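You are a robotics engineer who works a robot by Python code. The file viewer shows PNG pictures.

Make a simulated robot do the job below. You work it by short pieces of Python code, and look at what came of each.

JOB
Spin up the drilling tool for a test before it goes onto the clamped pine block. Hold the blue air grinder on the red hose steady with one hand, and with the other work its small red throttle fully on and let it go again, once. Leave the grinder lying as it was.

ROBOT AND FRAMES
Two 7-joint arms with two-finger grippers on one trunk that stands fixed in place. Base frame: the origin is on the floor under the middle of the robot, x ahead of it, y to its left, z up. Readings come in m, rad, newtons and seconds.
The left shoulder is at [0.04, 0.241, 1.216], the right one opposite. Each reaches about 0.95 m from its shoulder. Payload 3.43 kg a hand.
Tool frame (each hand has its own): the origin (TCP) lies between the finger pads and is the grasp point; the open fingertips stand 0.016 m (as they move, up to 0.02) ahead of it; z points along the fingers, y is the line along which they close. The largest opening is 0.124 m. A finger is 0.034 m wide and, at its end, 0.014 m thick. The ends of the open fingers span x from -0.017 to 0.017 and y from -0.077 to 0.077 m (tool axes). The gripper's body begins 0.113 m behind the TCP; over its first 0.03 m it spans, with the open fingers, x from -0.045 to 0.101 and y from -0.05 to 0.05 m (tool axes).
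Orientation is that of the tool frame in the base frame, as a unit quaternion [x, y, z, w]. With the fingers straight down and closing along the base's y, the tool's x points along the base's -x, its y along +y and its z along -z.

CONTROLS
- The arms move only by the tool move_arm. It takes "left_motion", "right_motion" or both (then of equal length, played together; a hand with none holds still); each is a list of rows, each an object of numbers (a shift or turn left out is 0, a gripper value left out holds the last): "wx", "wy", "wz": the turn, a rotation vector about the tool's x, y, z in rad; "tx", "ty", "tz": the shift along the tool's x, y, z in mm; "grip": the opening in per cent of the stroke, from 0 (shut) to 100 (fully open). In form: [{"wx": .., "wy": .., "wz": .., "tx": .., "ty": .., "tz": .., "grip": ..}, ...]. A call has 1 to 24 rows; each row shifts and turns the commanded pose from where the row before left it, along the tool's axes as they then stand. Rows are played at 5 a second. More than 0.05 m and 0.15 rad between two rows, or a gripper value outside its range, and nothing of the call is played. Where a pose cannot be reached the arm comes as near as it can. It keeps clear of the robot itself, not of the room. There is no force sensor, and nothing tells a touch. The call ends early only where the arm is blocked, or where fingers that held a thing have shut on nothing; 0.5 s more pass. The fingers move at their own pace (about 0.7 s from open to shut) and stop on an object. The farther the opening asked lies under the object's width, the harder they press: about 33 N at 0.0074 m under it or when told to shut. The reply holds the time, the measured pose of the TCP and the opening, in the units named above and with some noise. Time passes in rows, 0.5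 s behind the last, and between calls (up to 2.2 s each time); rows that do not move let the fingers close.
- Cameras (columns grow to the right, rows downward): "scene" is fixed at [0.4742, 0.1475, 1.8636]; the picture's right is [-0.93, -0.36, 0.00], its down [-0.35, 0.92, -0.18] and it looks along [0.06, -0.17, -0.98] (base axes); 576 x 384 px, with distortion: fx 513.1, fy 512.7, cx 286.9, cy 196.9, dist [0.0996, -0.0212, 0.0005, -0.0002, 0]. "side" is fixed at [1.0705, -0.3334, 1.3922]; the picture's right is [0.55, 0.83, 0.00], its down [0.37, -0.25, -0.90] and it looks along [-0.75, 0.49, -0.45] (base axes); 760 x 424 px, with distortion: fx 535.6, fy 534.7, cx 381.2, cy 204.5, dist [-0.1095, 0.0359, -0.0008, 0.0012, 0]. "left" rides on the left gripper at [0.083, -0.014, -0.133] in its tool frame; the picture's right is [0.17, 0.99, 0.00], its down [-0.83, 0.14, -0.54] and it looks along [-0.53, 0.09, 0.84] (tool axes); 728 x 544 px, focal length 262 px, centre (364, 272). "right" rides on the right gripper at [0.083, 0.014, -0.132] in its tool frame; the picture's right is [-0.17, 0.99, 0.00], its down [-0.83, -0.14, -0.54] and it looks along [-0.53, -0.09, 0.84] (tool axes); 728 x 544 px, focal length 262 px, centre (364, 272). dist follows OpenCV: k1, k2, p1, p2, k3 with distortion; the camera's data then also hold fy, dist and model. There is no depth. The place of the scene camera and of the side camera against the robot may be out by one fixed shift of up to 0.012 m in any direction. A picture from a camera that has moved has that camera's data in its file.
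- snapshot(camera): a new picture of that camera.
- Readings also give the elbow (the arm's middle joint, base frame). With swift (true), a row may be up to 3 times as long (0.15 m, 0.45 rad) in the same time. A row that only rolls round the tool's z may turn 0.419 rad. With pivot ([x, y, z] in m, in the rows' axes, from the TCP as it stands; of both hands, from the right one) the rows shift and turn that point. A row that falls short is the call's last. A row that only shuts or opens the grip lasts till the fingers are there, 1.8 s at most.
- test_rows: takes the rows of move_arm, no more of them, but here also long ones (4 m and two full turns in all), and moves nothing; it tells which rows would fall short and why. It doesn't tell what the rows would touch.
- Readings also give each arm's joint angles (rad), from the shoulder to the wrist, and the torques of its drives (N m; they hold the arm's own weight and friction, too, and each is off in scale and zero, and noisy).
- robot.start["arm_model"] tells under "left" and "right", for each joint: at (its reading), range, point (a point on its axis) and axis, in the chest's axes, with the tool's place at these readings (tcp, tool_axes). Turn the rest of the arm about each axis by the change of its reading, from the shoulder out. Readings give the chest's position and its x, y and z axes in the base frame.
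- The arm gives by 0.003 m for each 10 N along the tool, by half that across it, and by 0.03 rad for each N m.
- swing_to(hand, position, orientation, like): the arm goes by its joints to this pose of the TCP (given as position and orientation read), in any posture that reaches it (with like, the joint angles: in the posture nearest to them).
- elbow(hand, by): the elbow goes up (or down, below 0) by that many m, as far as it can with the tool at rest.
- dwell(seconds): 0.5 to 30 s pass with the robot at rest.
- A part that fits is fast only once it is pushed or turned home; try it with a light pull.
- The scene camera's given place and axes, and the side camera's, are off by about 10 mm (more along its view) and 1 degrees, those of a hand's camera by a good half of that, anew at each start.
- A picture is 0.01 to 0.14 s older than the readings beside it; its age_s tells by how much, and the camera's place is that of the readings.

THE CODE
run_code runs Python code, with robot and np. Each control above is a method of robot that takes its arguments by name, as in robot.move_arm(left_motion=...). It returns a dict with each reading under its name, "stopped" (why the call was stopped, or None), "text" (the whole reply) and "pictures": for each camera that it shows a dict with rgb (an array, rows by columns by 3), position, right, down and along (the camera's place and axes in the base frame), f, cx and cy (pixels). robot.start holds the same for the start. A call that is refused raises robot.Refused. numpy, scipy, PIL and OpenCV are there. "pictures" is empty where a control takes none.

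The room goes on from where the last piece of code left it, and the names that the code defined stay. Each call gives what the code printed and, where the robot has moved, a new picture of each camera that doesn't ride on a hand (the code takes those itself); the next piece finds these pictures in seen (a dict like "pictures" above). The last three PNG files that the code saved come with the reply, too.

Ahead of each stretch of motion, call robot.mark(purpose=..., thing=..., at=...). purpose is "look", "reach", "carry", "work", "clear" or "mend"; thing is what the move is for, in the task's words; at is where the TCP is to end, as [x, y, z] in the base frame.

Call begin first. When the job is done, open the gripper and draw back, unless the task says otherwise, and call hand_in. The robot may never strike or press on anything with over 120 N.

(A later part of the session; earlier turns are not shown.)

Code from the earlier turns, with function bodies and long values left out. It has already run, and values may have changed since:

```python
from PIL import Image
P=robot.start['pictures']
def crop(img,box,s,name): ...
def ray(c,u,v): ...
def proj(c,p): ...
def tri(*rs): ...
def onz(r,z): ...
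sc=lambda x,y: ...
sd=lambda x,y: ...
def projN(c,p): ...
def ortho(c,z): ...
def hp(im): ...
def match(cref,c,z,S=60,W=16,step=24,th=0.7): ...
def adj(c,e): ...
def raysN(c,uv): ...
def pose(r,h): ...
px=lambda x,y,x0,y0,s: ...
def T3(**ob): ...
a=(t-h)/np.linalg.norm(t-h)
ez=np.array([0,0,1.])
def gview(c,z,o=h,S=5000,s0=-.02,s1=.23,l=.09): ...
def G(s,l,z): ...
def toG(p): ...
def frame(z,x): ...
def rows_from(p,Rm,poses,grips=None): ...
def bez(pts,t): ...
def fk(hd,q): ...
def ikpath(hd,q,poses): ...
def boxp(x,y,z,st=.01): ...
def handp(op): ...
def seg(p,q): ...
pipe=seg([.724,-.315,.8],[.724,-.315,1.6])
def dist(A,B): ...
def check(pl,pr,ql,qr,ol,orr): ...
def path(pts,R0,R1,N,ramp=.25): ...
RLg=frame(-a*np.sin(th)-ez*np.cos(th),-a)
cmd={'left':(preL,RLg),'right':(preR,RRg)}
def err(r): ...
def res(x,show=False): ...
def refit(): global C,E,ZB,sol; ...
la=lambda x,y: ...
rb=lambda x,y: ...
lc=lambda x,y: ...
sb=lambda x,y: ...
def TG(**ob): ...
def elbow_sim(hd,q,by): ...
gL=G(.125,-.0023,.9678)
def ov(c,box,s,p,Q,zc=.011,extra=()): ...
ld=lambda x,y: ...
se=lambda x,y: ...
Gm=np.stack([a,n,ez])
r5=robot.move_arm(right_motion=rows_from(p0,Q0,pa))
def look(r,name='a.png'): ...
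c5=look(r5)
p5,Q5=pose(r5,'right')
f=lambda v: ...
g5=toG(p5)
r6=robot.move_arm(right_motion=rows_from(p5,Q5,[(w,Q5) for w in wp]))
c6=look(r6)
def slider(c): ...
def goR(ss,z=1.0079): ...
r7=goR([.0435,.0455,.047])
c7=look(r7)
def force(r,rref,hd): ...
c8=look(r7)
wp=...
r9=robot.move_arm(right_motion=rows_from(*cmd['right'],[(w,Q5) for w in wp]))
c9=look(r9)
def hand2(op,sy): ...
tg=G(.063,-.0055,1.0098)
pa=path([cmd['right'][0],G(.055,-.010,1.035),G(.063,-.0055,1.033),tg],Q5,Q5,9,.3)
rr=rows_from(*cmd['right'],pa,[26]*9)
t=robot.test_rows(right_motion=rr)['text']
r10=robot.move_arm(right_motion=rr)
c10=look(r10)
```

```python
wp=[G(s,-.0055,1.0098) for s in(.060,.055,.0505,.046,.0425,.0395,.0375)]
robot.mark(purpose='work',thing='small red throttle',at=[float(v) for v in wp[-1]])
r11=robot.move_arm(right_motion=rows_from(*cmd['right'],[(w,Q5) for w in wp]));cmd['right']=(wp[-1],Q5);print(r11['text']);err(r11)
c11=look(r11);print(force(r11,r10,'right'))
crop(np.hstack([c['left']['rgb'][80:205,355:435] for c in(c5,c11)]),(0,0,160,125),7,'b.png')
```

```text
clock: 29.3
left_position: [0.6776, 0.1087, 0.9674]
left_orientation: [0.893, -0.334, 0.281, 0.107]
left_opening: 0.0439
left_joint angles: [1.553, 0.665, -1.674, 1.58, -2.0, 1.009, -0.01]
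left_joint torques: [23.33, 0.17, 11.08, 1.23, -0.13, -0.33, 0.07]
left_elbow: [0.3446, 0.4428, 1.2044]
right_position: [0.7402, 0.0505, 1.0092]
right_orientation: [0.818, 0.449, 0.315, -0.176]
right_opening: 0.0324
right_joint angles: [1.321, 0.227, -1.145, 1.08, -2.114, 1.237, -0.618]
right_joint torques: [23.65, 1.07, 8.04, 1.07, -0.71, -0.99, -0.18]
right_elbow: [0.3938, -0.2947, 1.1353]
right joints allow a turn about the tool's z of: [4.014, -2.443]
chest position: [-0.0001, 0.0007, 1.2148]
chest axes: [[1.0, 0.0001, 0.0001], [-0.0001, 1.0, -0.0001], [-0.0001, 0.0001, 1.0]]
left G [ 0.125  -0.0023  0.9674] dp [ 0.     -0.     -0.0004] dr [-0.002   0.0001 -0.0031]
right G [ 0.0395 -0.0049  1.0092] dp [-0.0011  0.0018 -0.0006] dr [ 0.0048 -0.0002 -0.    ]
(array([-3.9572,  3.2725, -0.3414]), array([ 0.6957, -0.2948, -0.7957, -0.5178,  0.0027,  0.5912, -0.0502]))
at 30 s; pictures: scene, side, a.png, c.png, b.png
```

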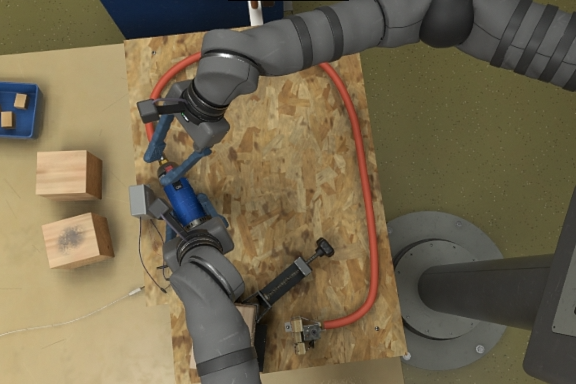

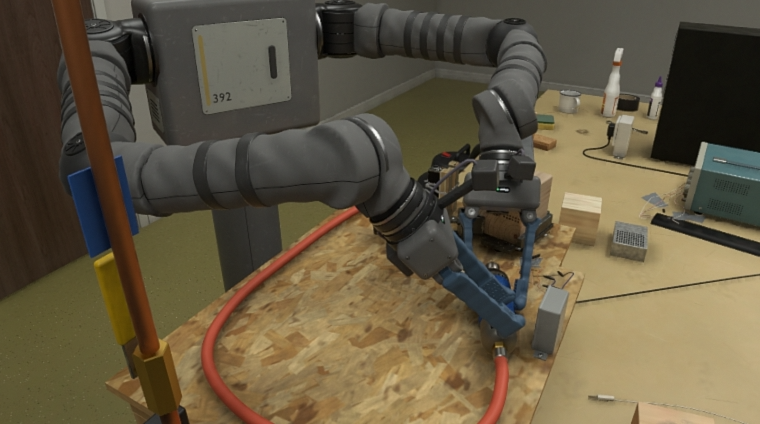

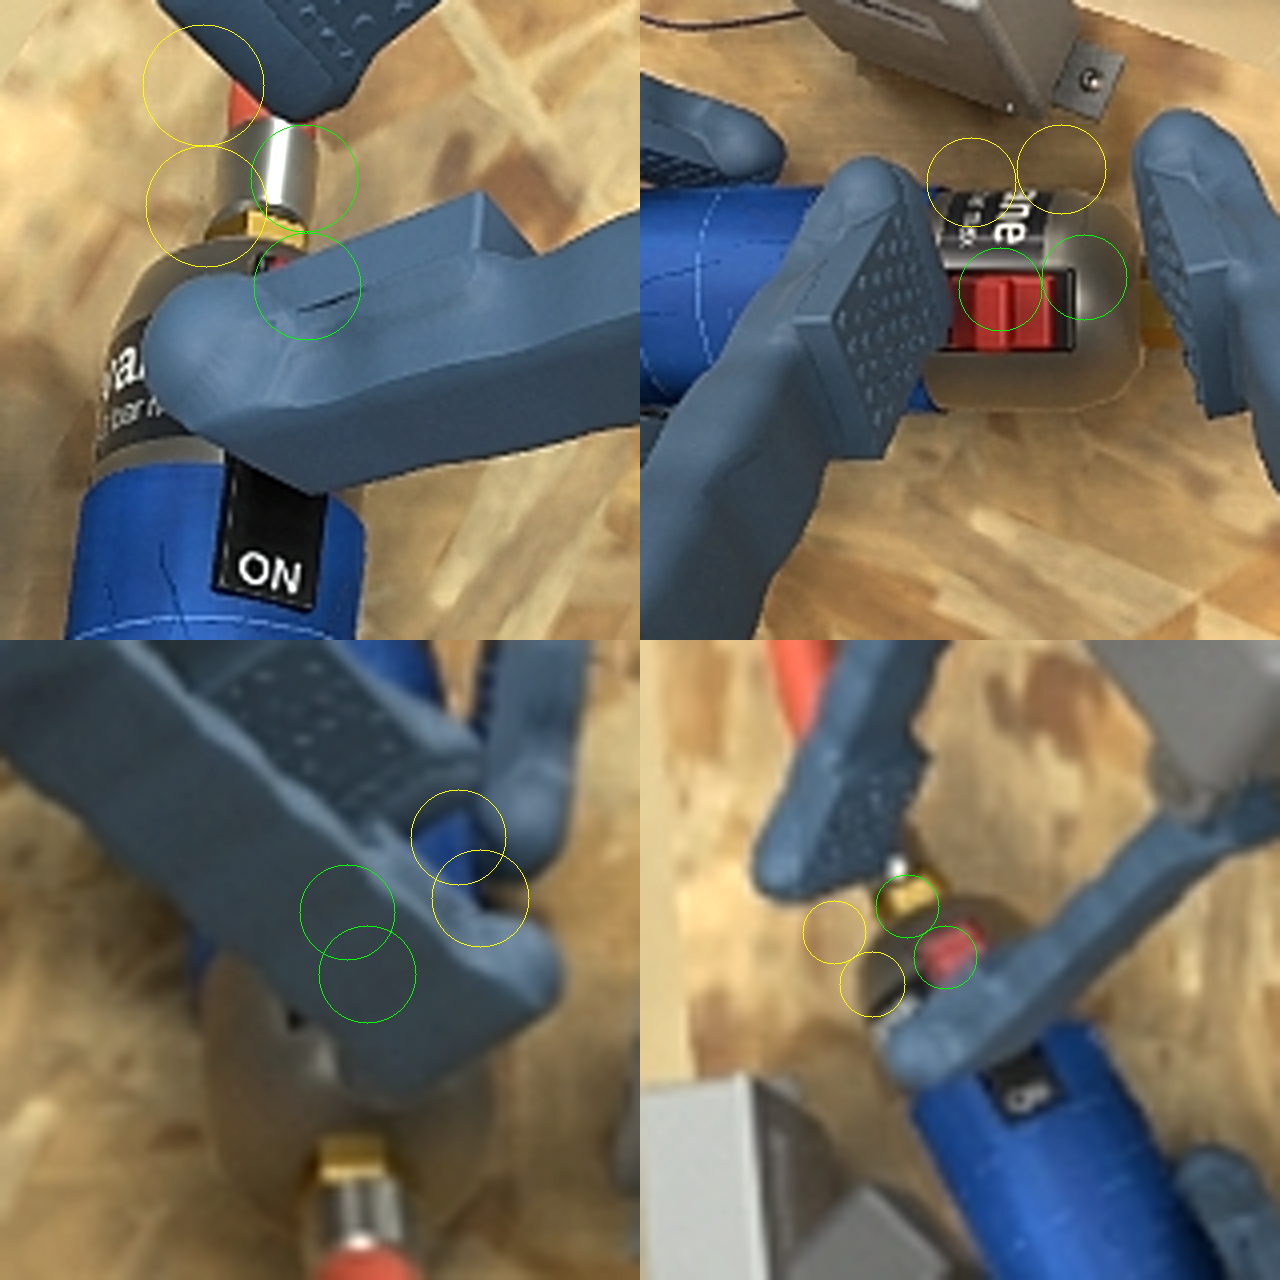

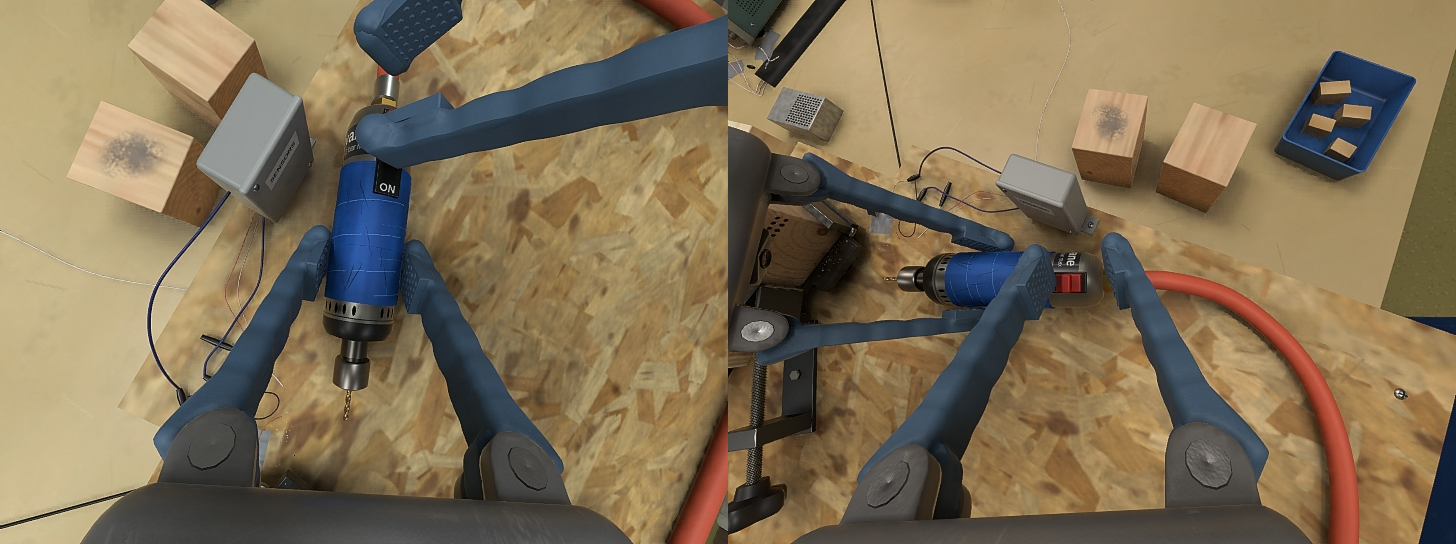

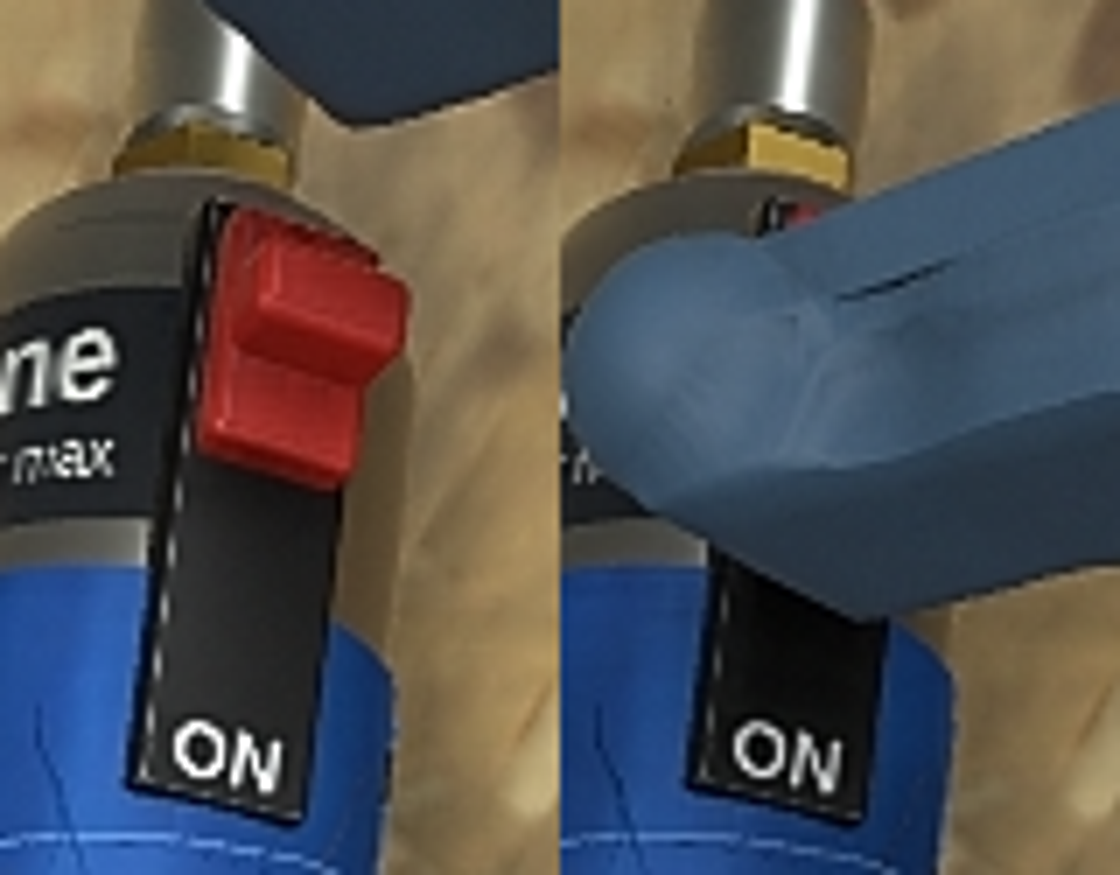

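```python
endR=G(.03,-.115,1.095)
pa=path([cmd['right'][0],G(.046,-.015,1.065),endR],Q5,Q5,8,.35)
gr=[26,28,36,55,75,92,100,100]
print([round(dist(gL+hand2(.044,-1)@RLg.T,w+hand2(g*.00124,1)@Q5.T),3) for (w,_),g in zip(pa,gr)],dist(endR+hand2(.124,1)@Q5.T,pipe))
robot.mark(purpose='clear',thing='small red throttle',at=[float(v) for v in endR])
r12=robot.move_arm(right_motion=rows_from(*cmd['right'],pa,gr));cmd['right']=(endR,Q5);print(r12['stopped'],r12['clock']);err(r12)
c12=look(r12);print(slider(c5),slider(c12))
```

```text
[np.float64(0.039), np.float64(0.041), np.float64(0.045), np.float64(0.046), np.float64(0.051), np.float64(0.048), np.float64(0.058), np.float64(0.064)] 0.1297153690703656
None 32.2
left G [ 0.125  -0.0023  0.9674] dp [ 0.     -0.     -0.0004] dr [-0.0025 -0.0001 -0.0013]
right G [ 0.0296 -0.114   1.095 ] dp [0.001  0.0004 0.    ] dr [ 0.0014 -0.0039  0.0016]
(np.float64(0.05850000000000053), np.float64(0.08510000000000129), np.float64(0.026600000000000755)) (np.float64(0.058300000000000525), np.float64(0.08490000000000128), np.float64(0.026600000000000755))
at 33 s; pictures: scene, side, a.png, c.png
```

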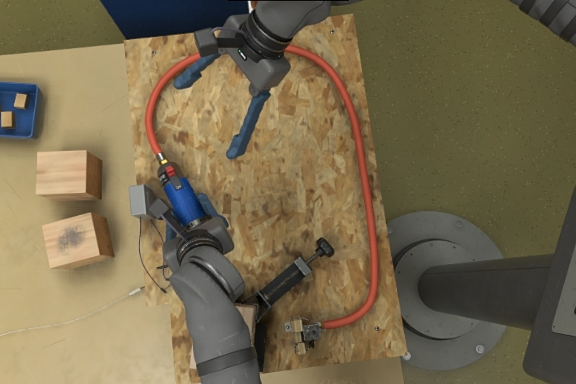

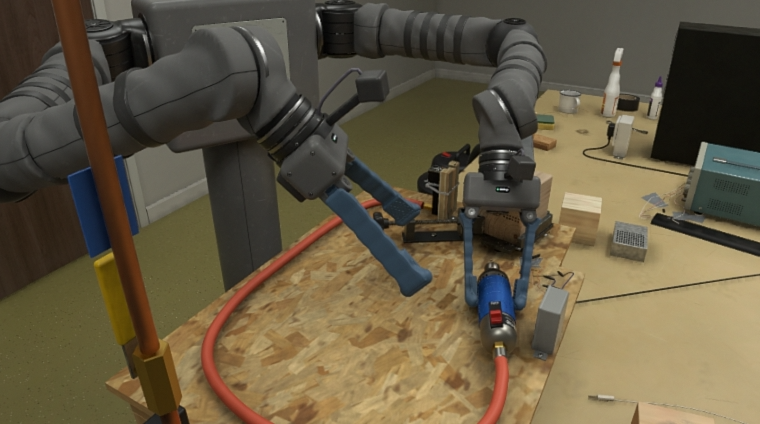

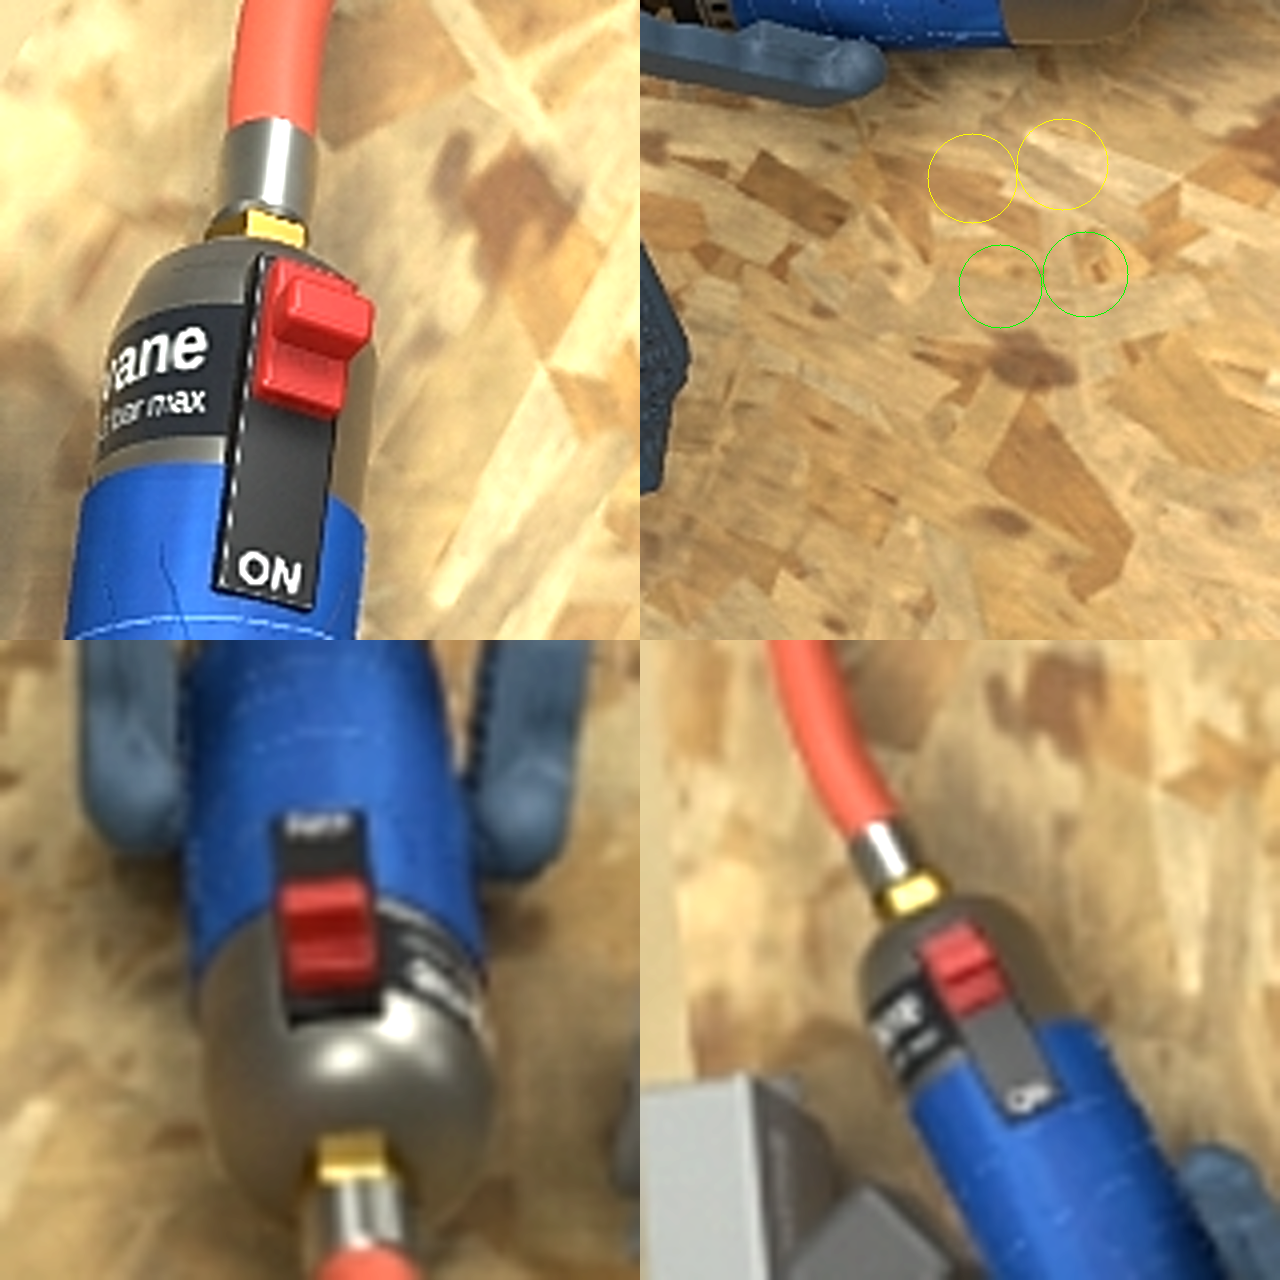

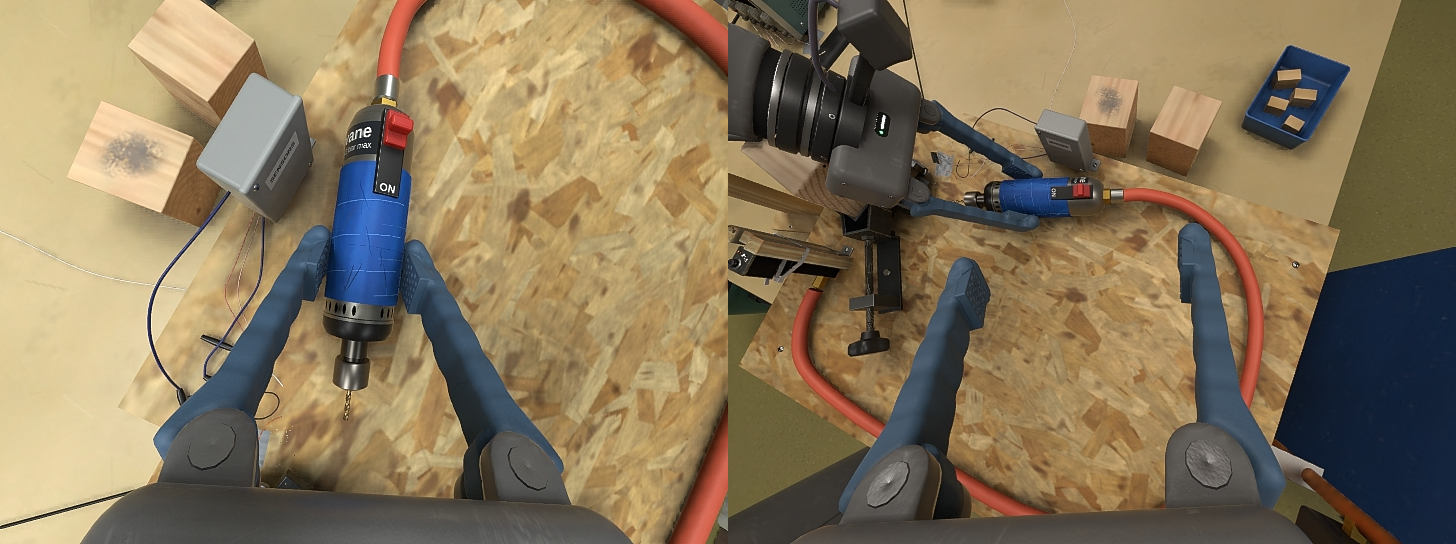

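```python
s1=robot.snapshot(camera='left')['pictures']['left'];s2=robot.snapshot(camera='left')['pictures']['left'];s3=robot.snapshot(camera='left')['pictures']['left']
crop(np.hstack([c['rgb'][375:428,332:362] for c in(c5['left'],c7['left'],c9['left'],c10['left'],c11['left'],c12['left'],s1,s2,s3)]),(0,0,270,53),6,'b.png')
```

```text
at 34 s; pictures: b.png
```

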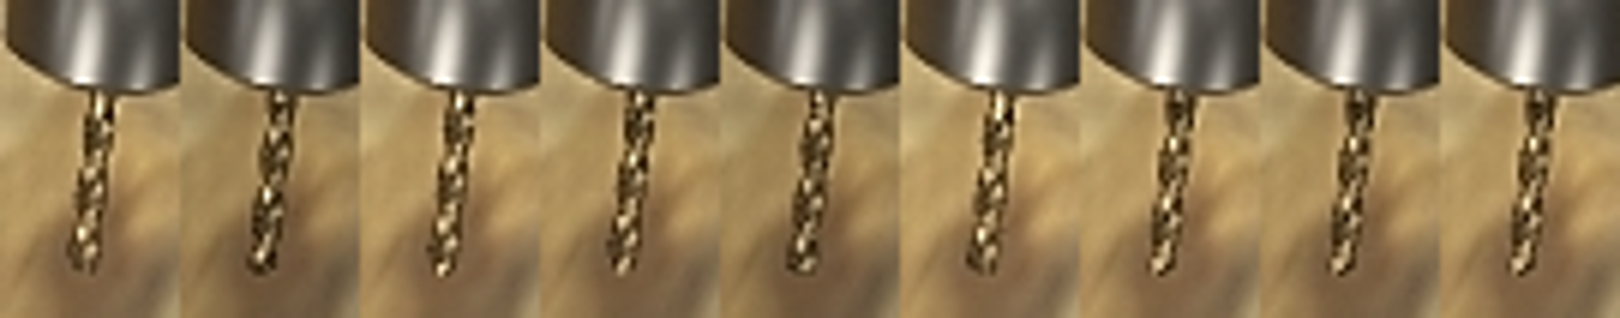

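```python
robot.dwell(seconds=1.0);s4=robot.snapshot(camera='left')['pictures']['left']
def bit(c): g=c['rgb'][390:424,341:353].astype(float).mean(2);return (g-g.mean())/g.std()
print([round(float((bit(c)*bit(s4)).mean()),3) for c in(c11['left'],c12['left'],s1,s2,s3)])
crop(np.hstack([c['rgb'][375:428,332:362] for c in(c12['left'],s1,s3,s4)]),(0,0,120,53),8,'b.png')
```

```text
[0.335, 0.325, 0.97, 0.97, 0.97]
at 35 s; pictures: scene, side, b.png
```

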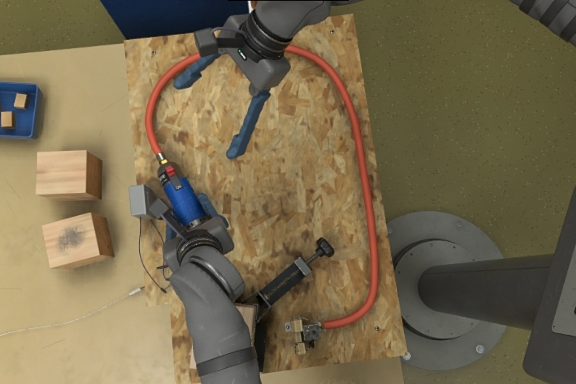

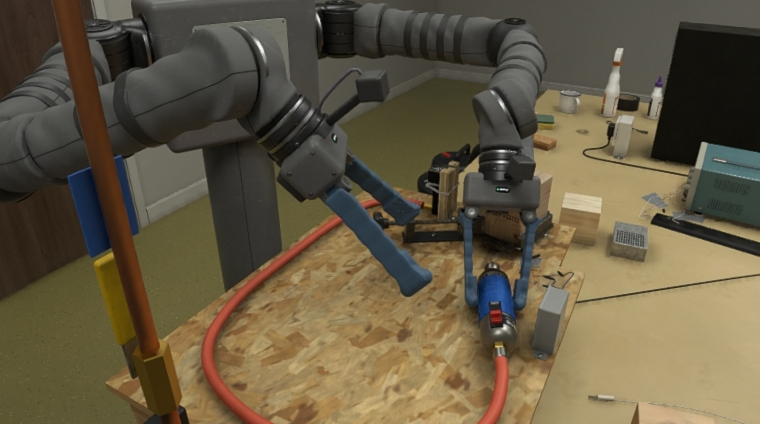

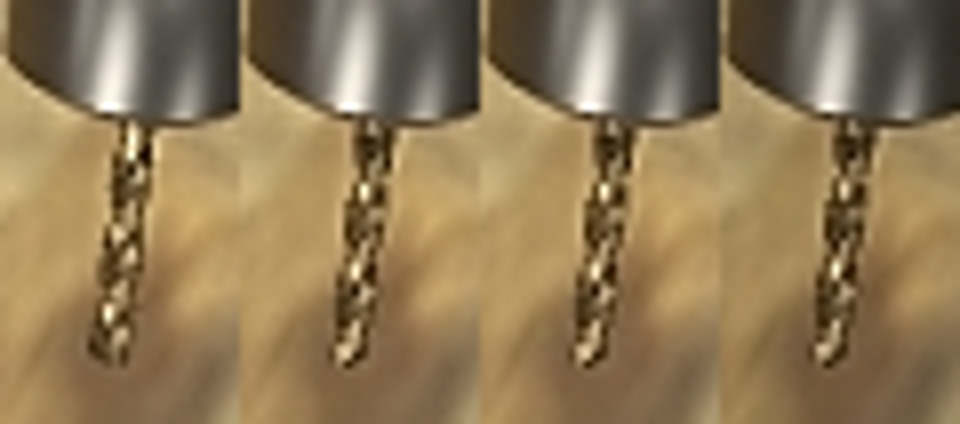

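```python
endL=gL+ez*.155+a*.06
pa=path([gL,gL+ez*.08+a*.005,endL],RLg,RLg,8,.35);gl=[56,56,56,60,75,90,100,100]
d=[round(float(dist(w+hand2(g*.00124,-1)@RLg.T,endR+hand2(.124,1)@Q5.T)),3) for (w,_),g in zip(pa,gl)];print(d);assert min(d)>.025
robot.mark(purpose='clear',thing='blue air grinder',at=[float(v) for v in endL])
r13=robot.move_arm(left_motion=[{'grip':56}]+rows_from(gL,RLg,pa,gl));cmd['left']=(endL,RLg);print(r13['text'])
f1=robot.snapshot(camera='scene')['pictures']['scene'];f2=robot.snapshot(camera='side')['pictures']['side'];f3=robot.snapshot(camera='left')['pictures']['left']
crop(np.hstack([P['scene']['rgb'][130:270,120:230],f1['rgb'][130:270,120:230]]),(0,0,220,140),6,'a.png')
crop(np.hstack([P['side']['rgb'][240:390,450:590],f2['rgb'][240:390,450:590]]),(0,0,280,150),5,'b.png')
Image.fromarray(f3['rgb']).save('c.png')
```

```text
[0.064, 0.066, 0.06, 0.053, 0.041, 0.039, 0.048, 0.054]
clock: 38.1
left_position: [0.6329, 0.1455, 1.1221]
left_orientation: [0.892, -0.336, 0.283, 0.106]
left_opening: 0.1238
left_joint angles: [1.822, 0.817, -1.618, 1.745, -1.868, 1.265, -0.112]
left_joint torques: [21.51, -1.19, 10.65, -0.43, -0.25, -0.49, 0.1]
left_elbow: [0.3014, 0.4864, 1.2817]
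right_position: [0.6758, -0.0379, 1.0947]
right_orientation: [0.819, 0.448, 0.314, -0.174]
right_opening: 0.1238
right_joint angles: [1.377, 0.527, -1.093, 1.494, -2.098, 1.421, -0.522]
right_joint torques: [21.79, 0.46, 9.32, 0.98, 0.03, -0.55, -0.07]
right_elbow: [0.3697, -0.4002, 1.1657]
left joints allow a turn about the tool's z of: [2.793, -3.665]
chest position: [0.0001, 0.0006, 1.2148]
chest axes: [[1.0, 0.0, 0.0], [0.0, 1.0, 0.0], [0.0, 0.0, 1.0]]
at 38 s; pictures: scene, side, a.png, b.png, c.png
```

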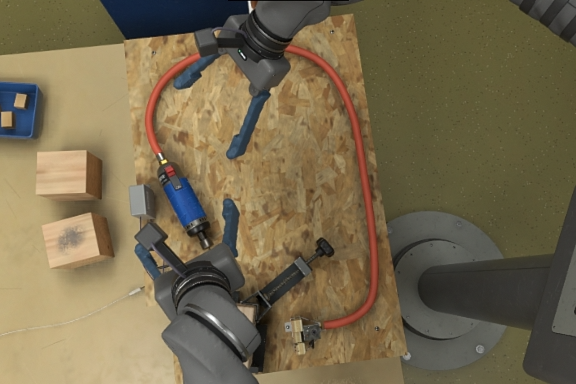

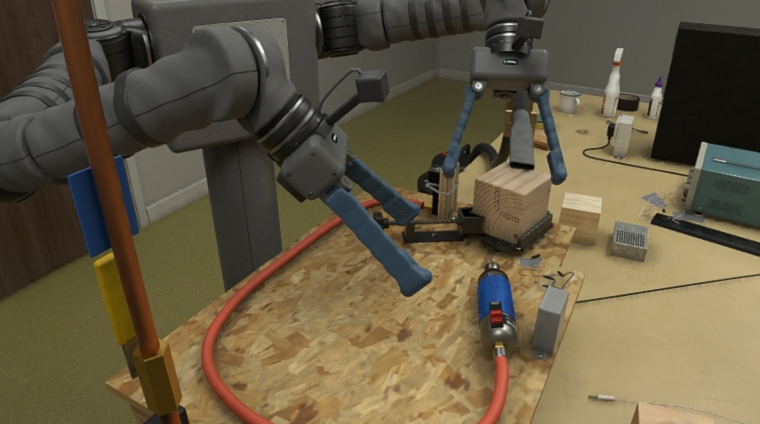

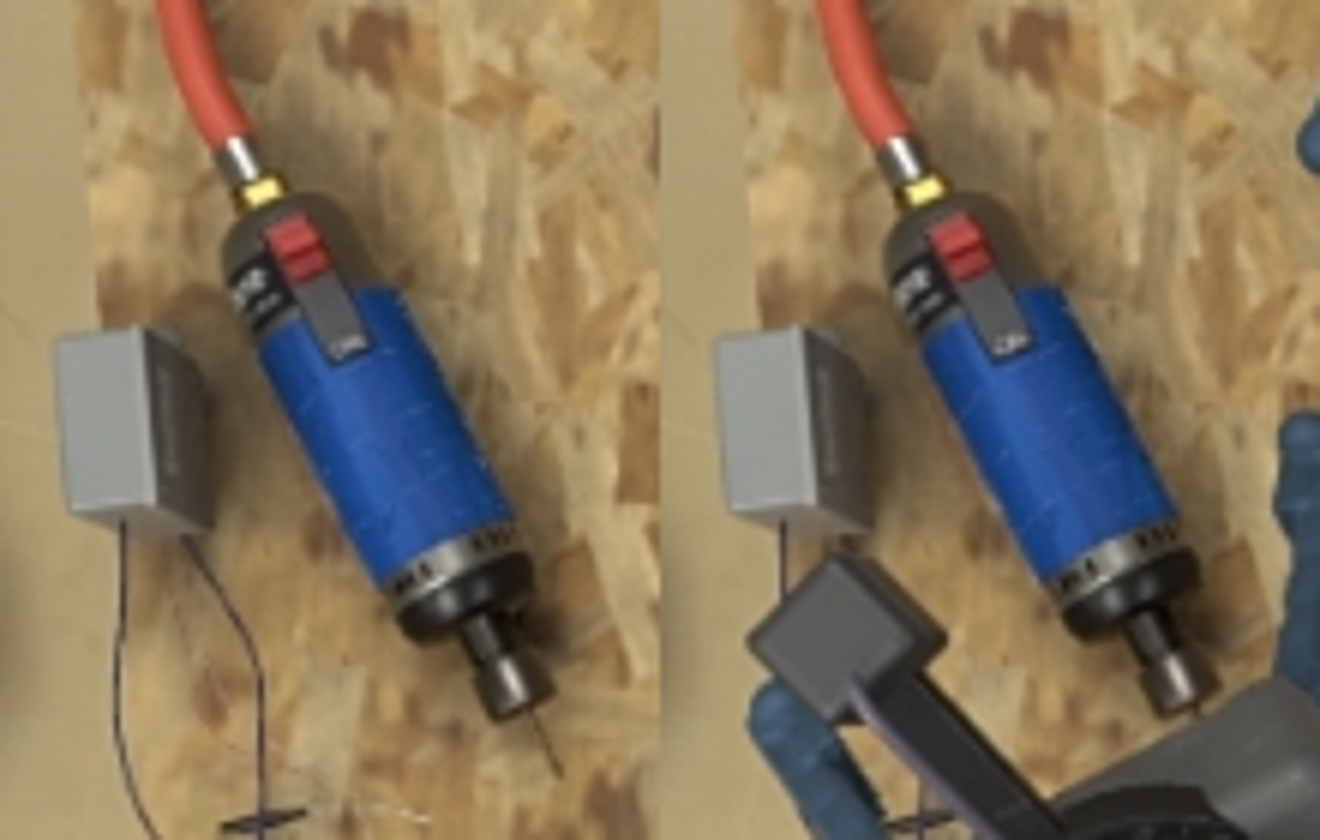

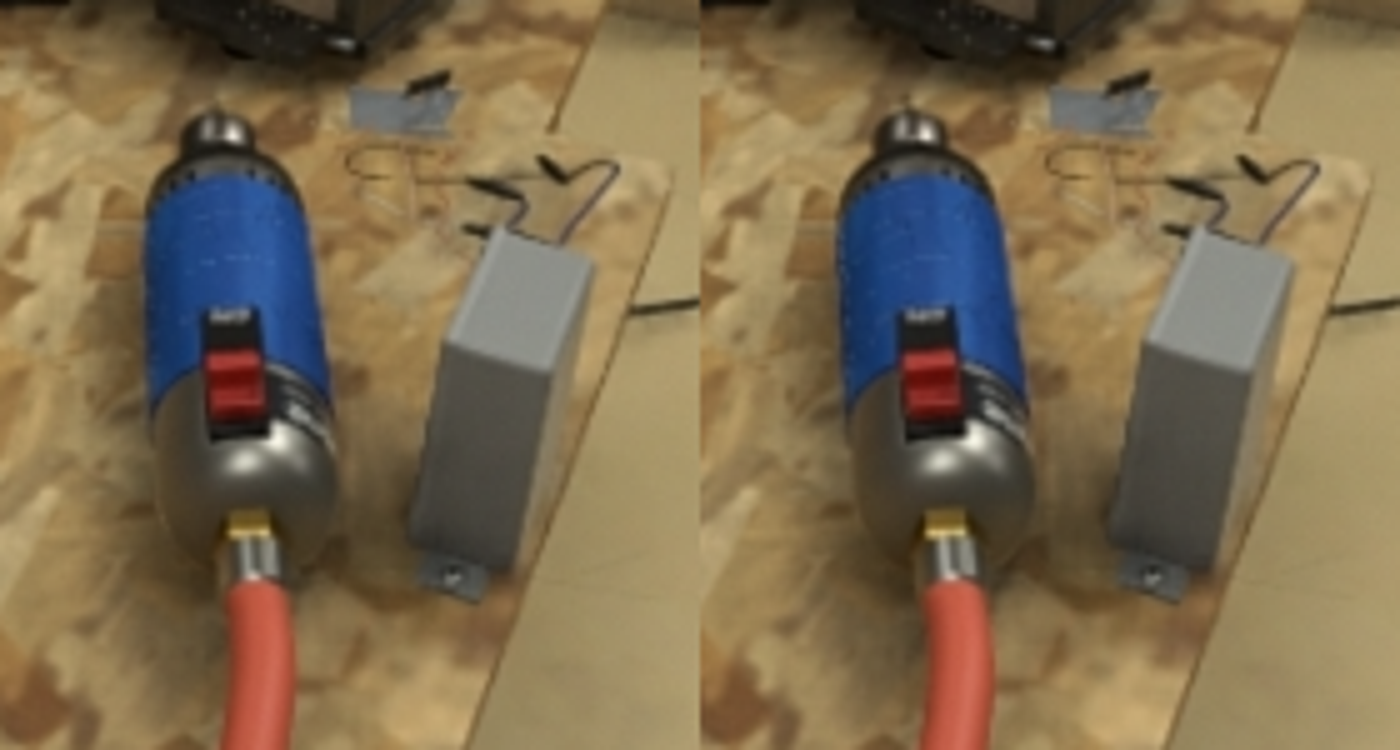

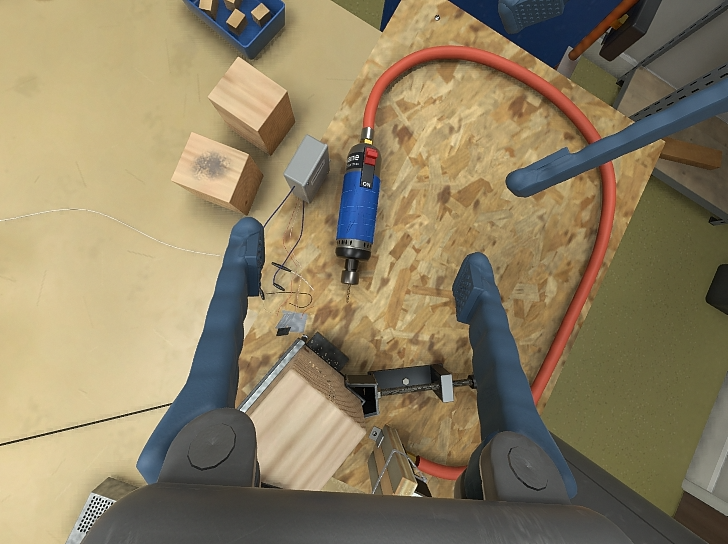

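Request:
hand_in()

```text
Handed in.
```

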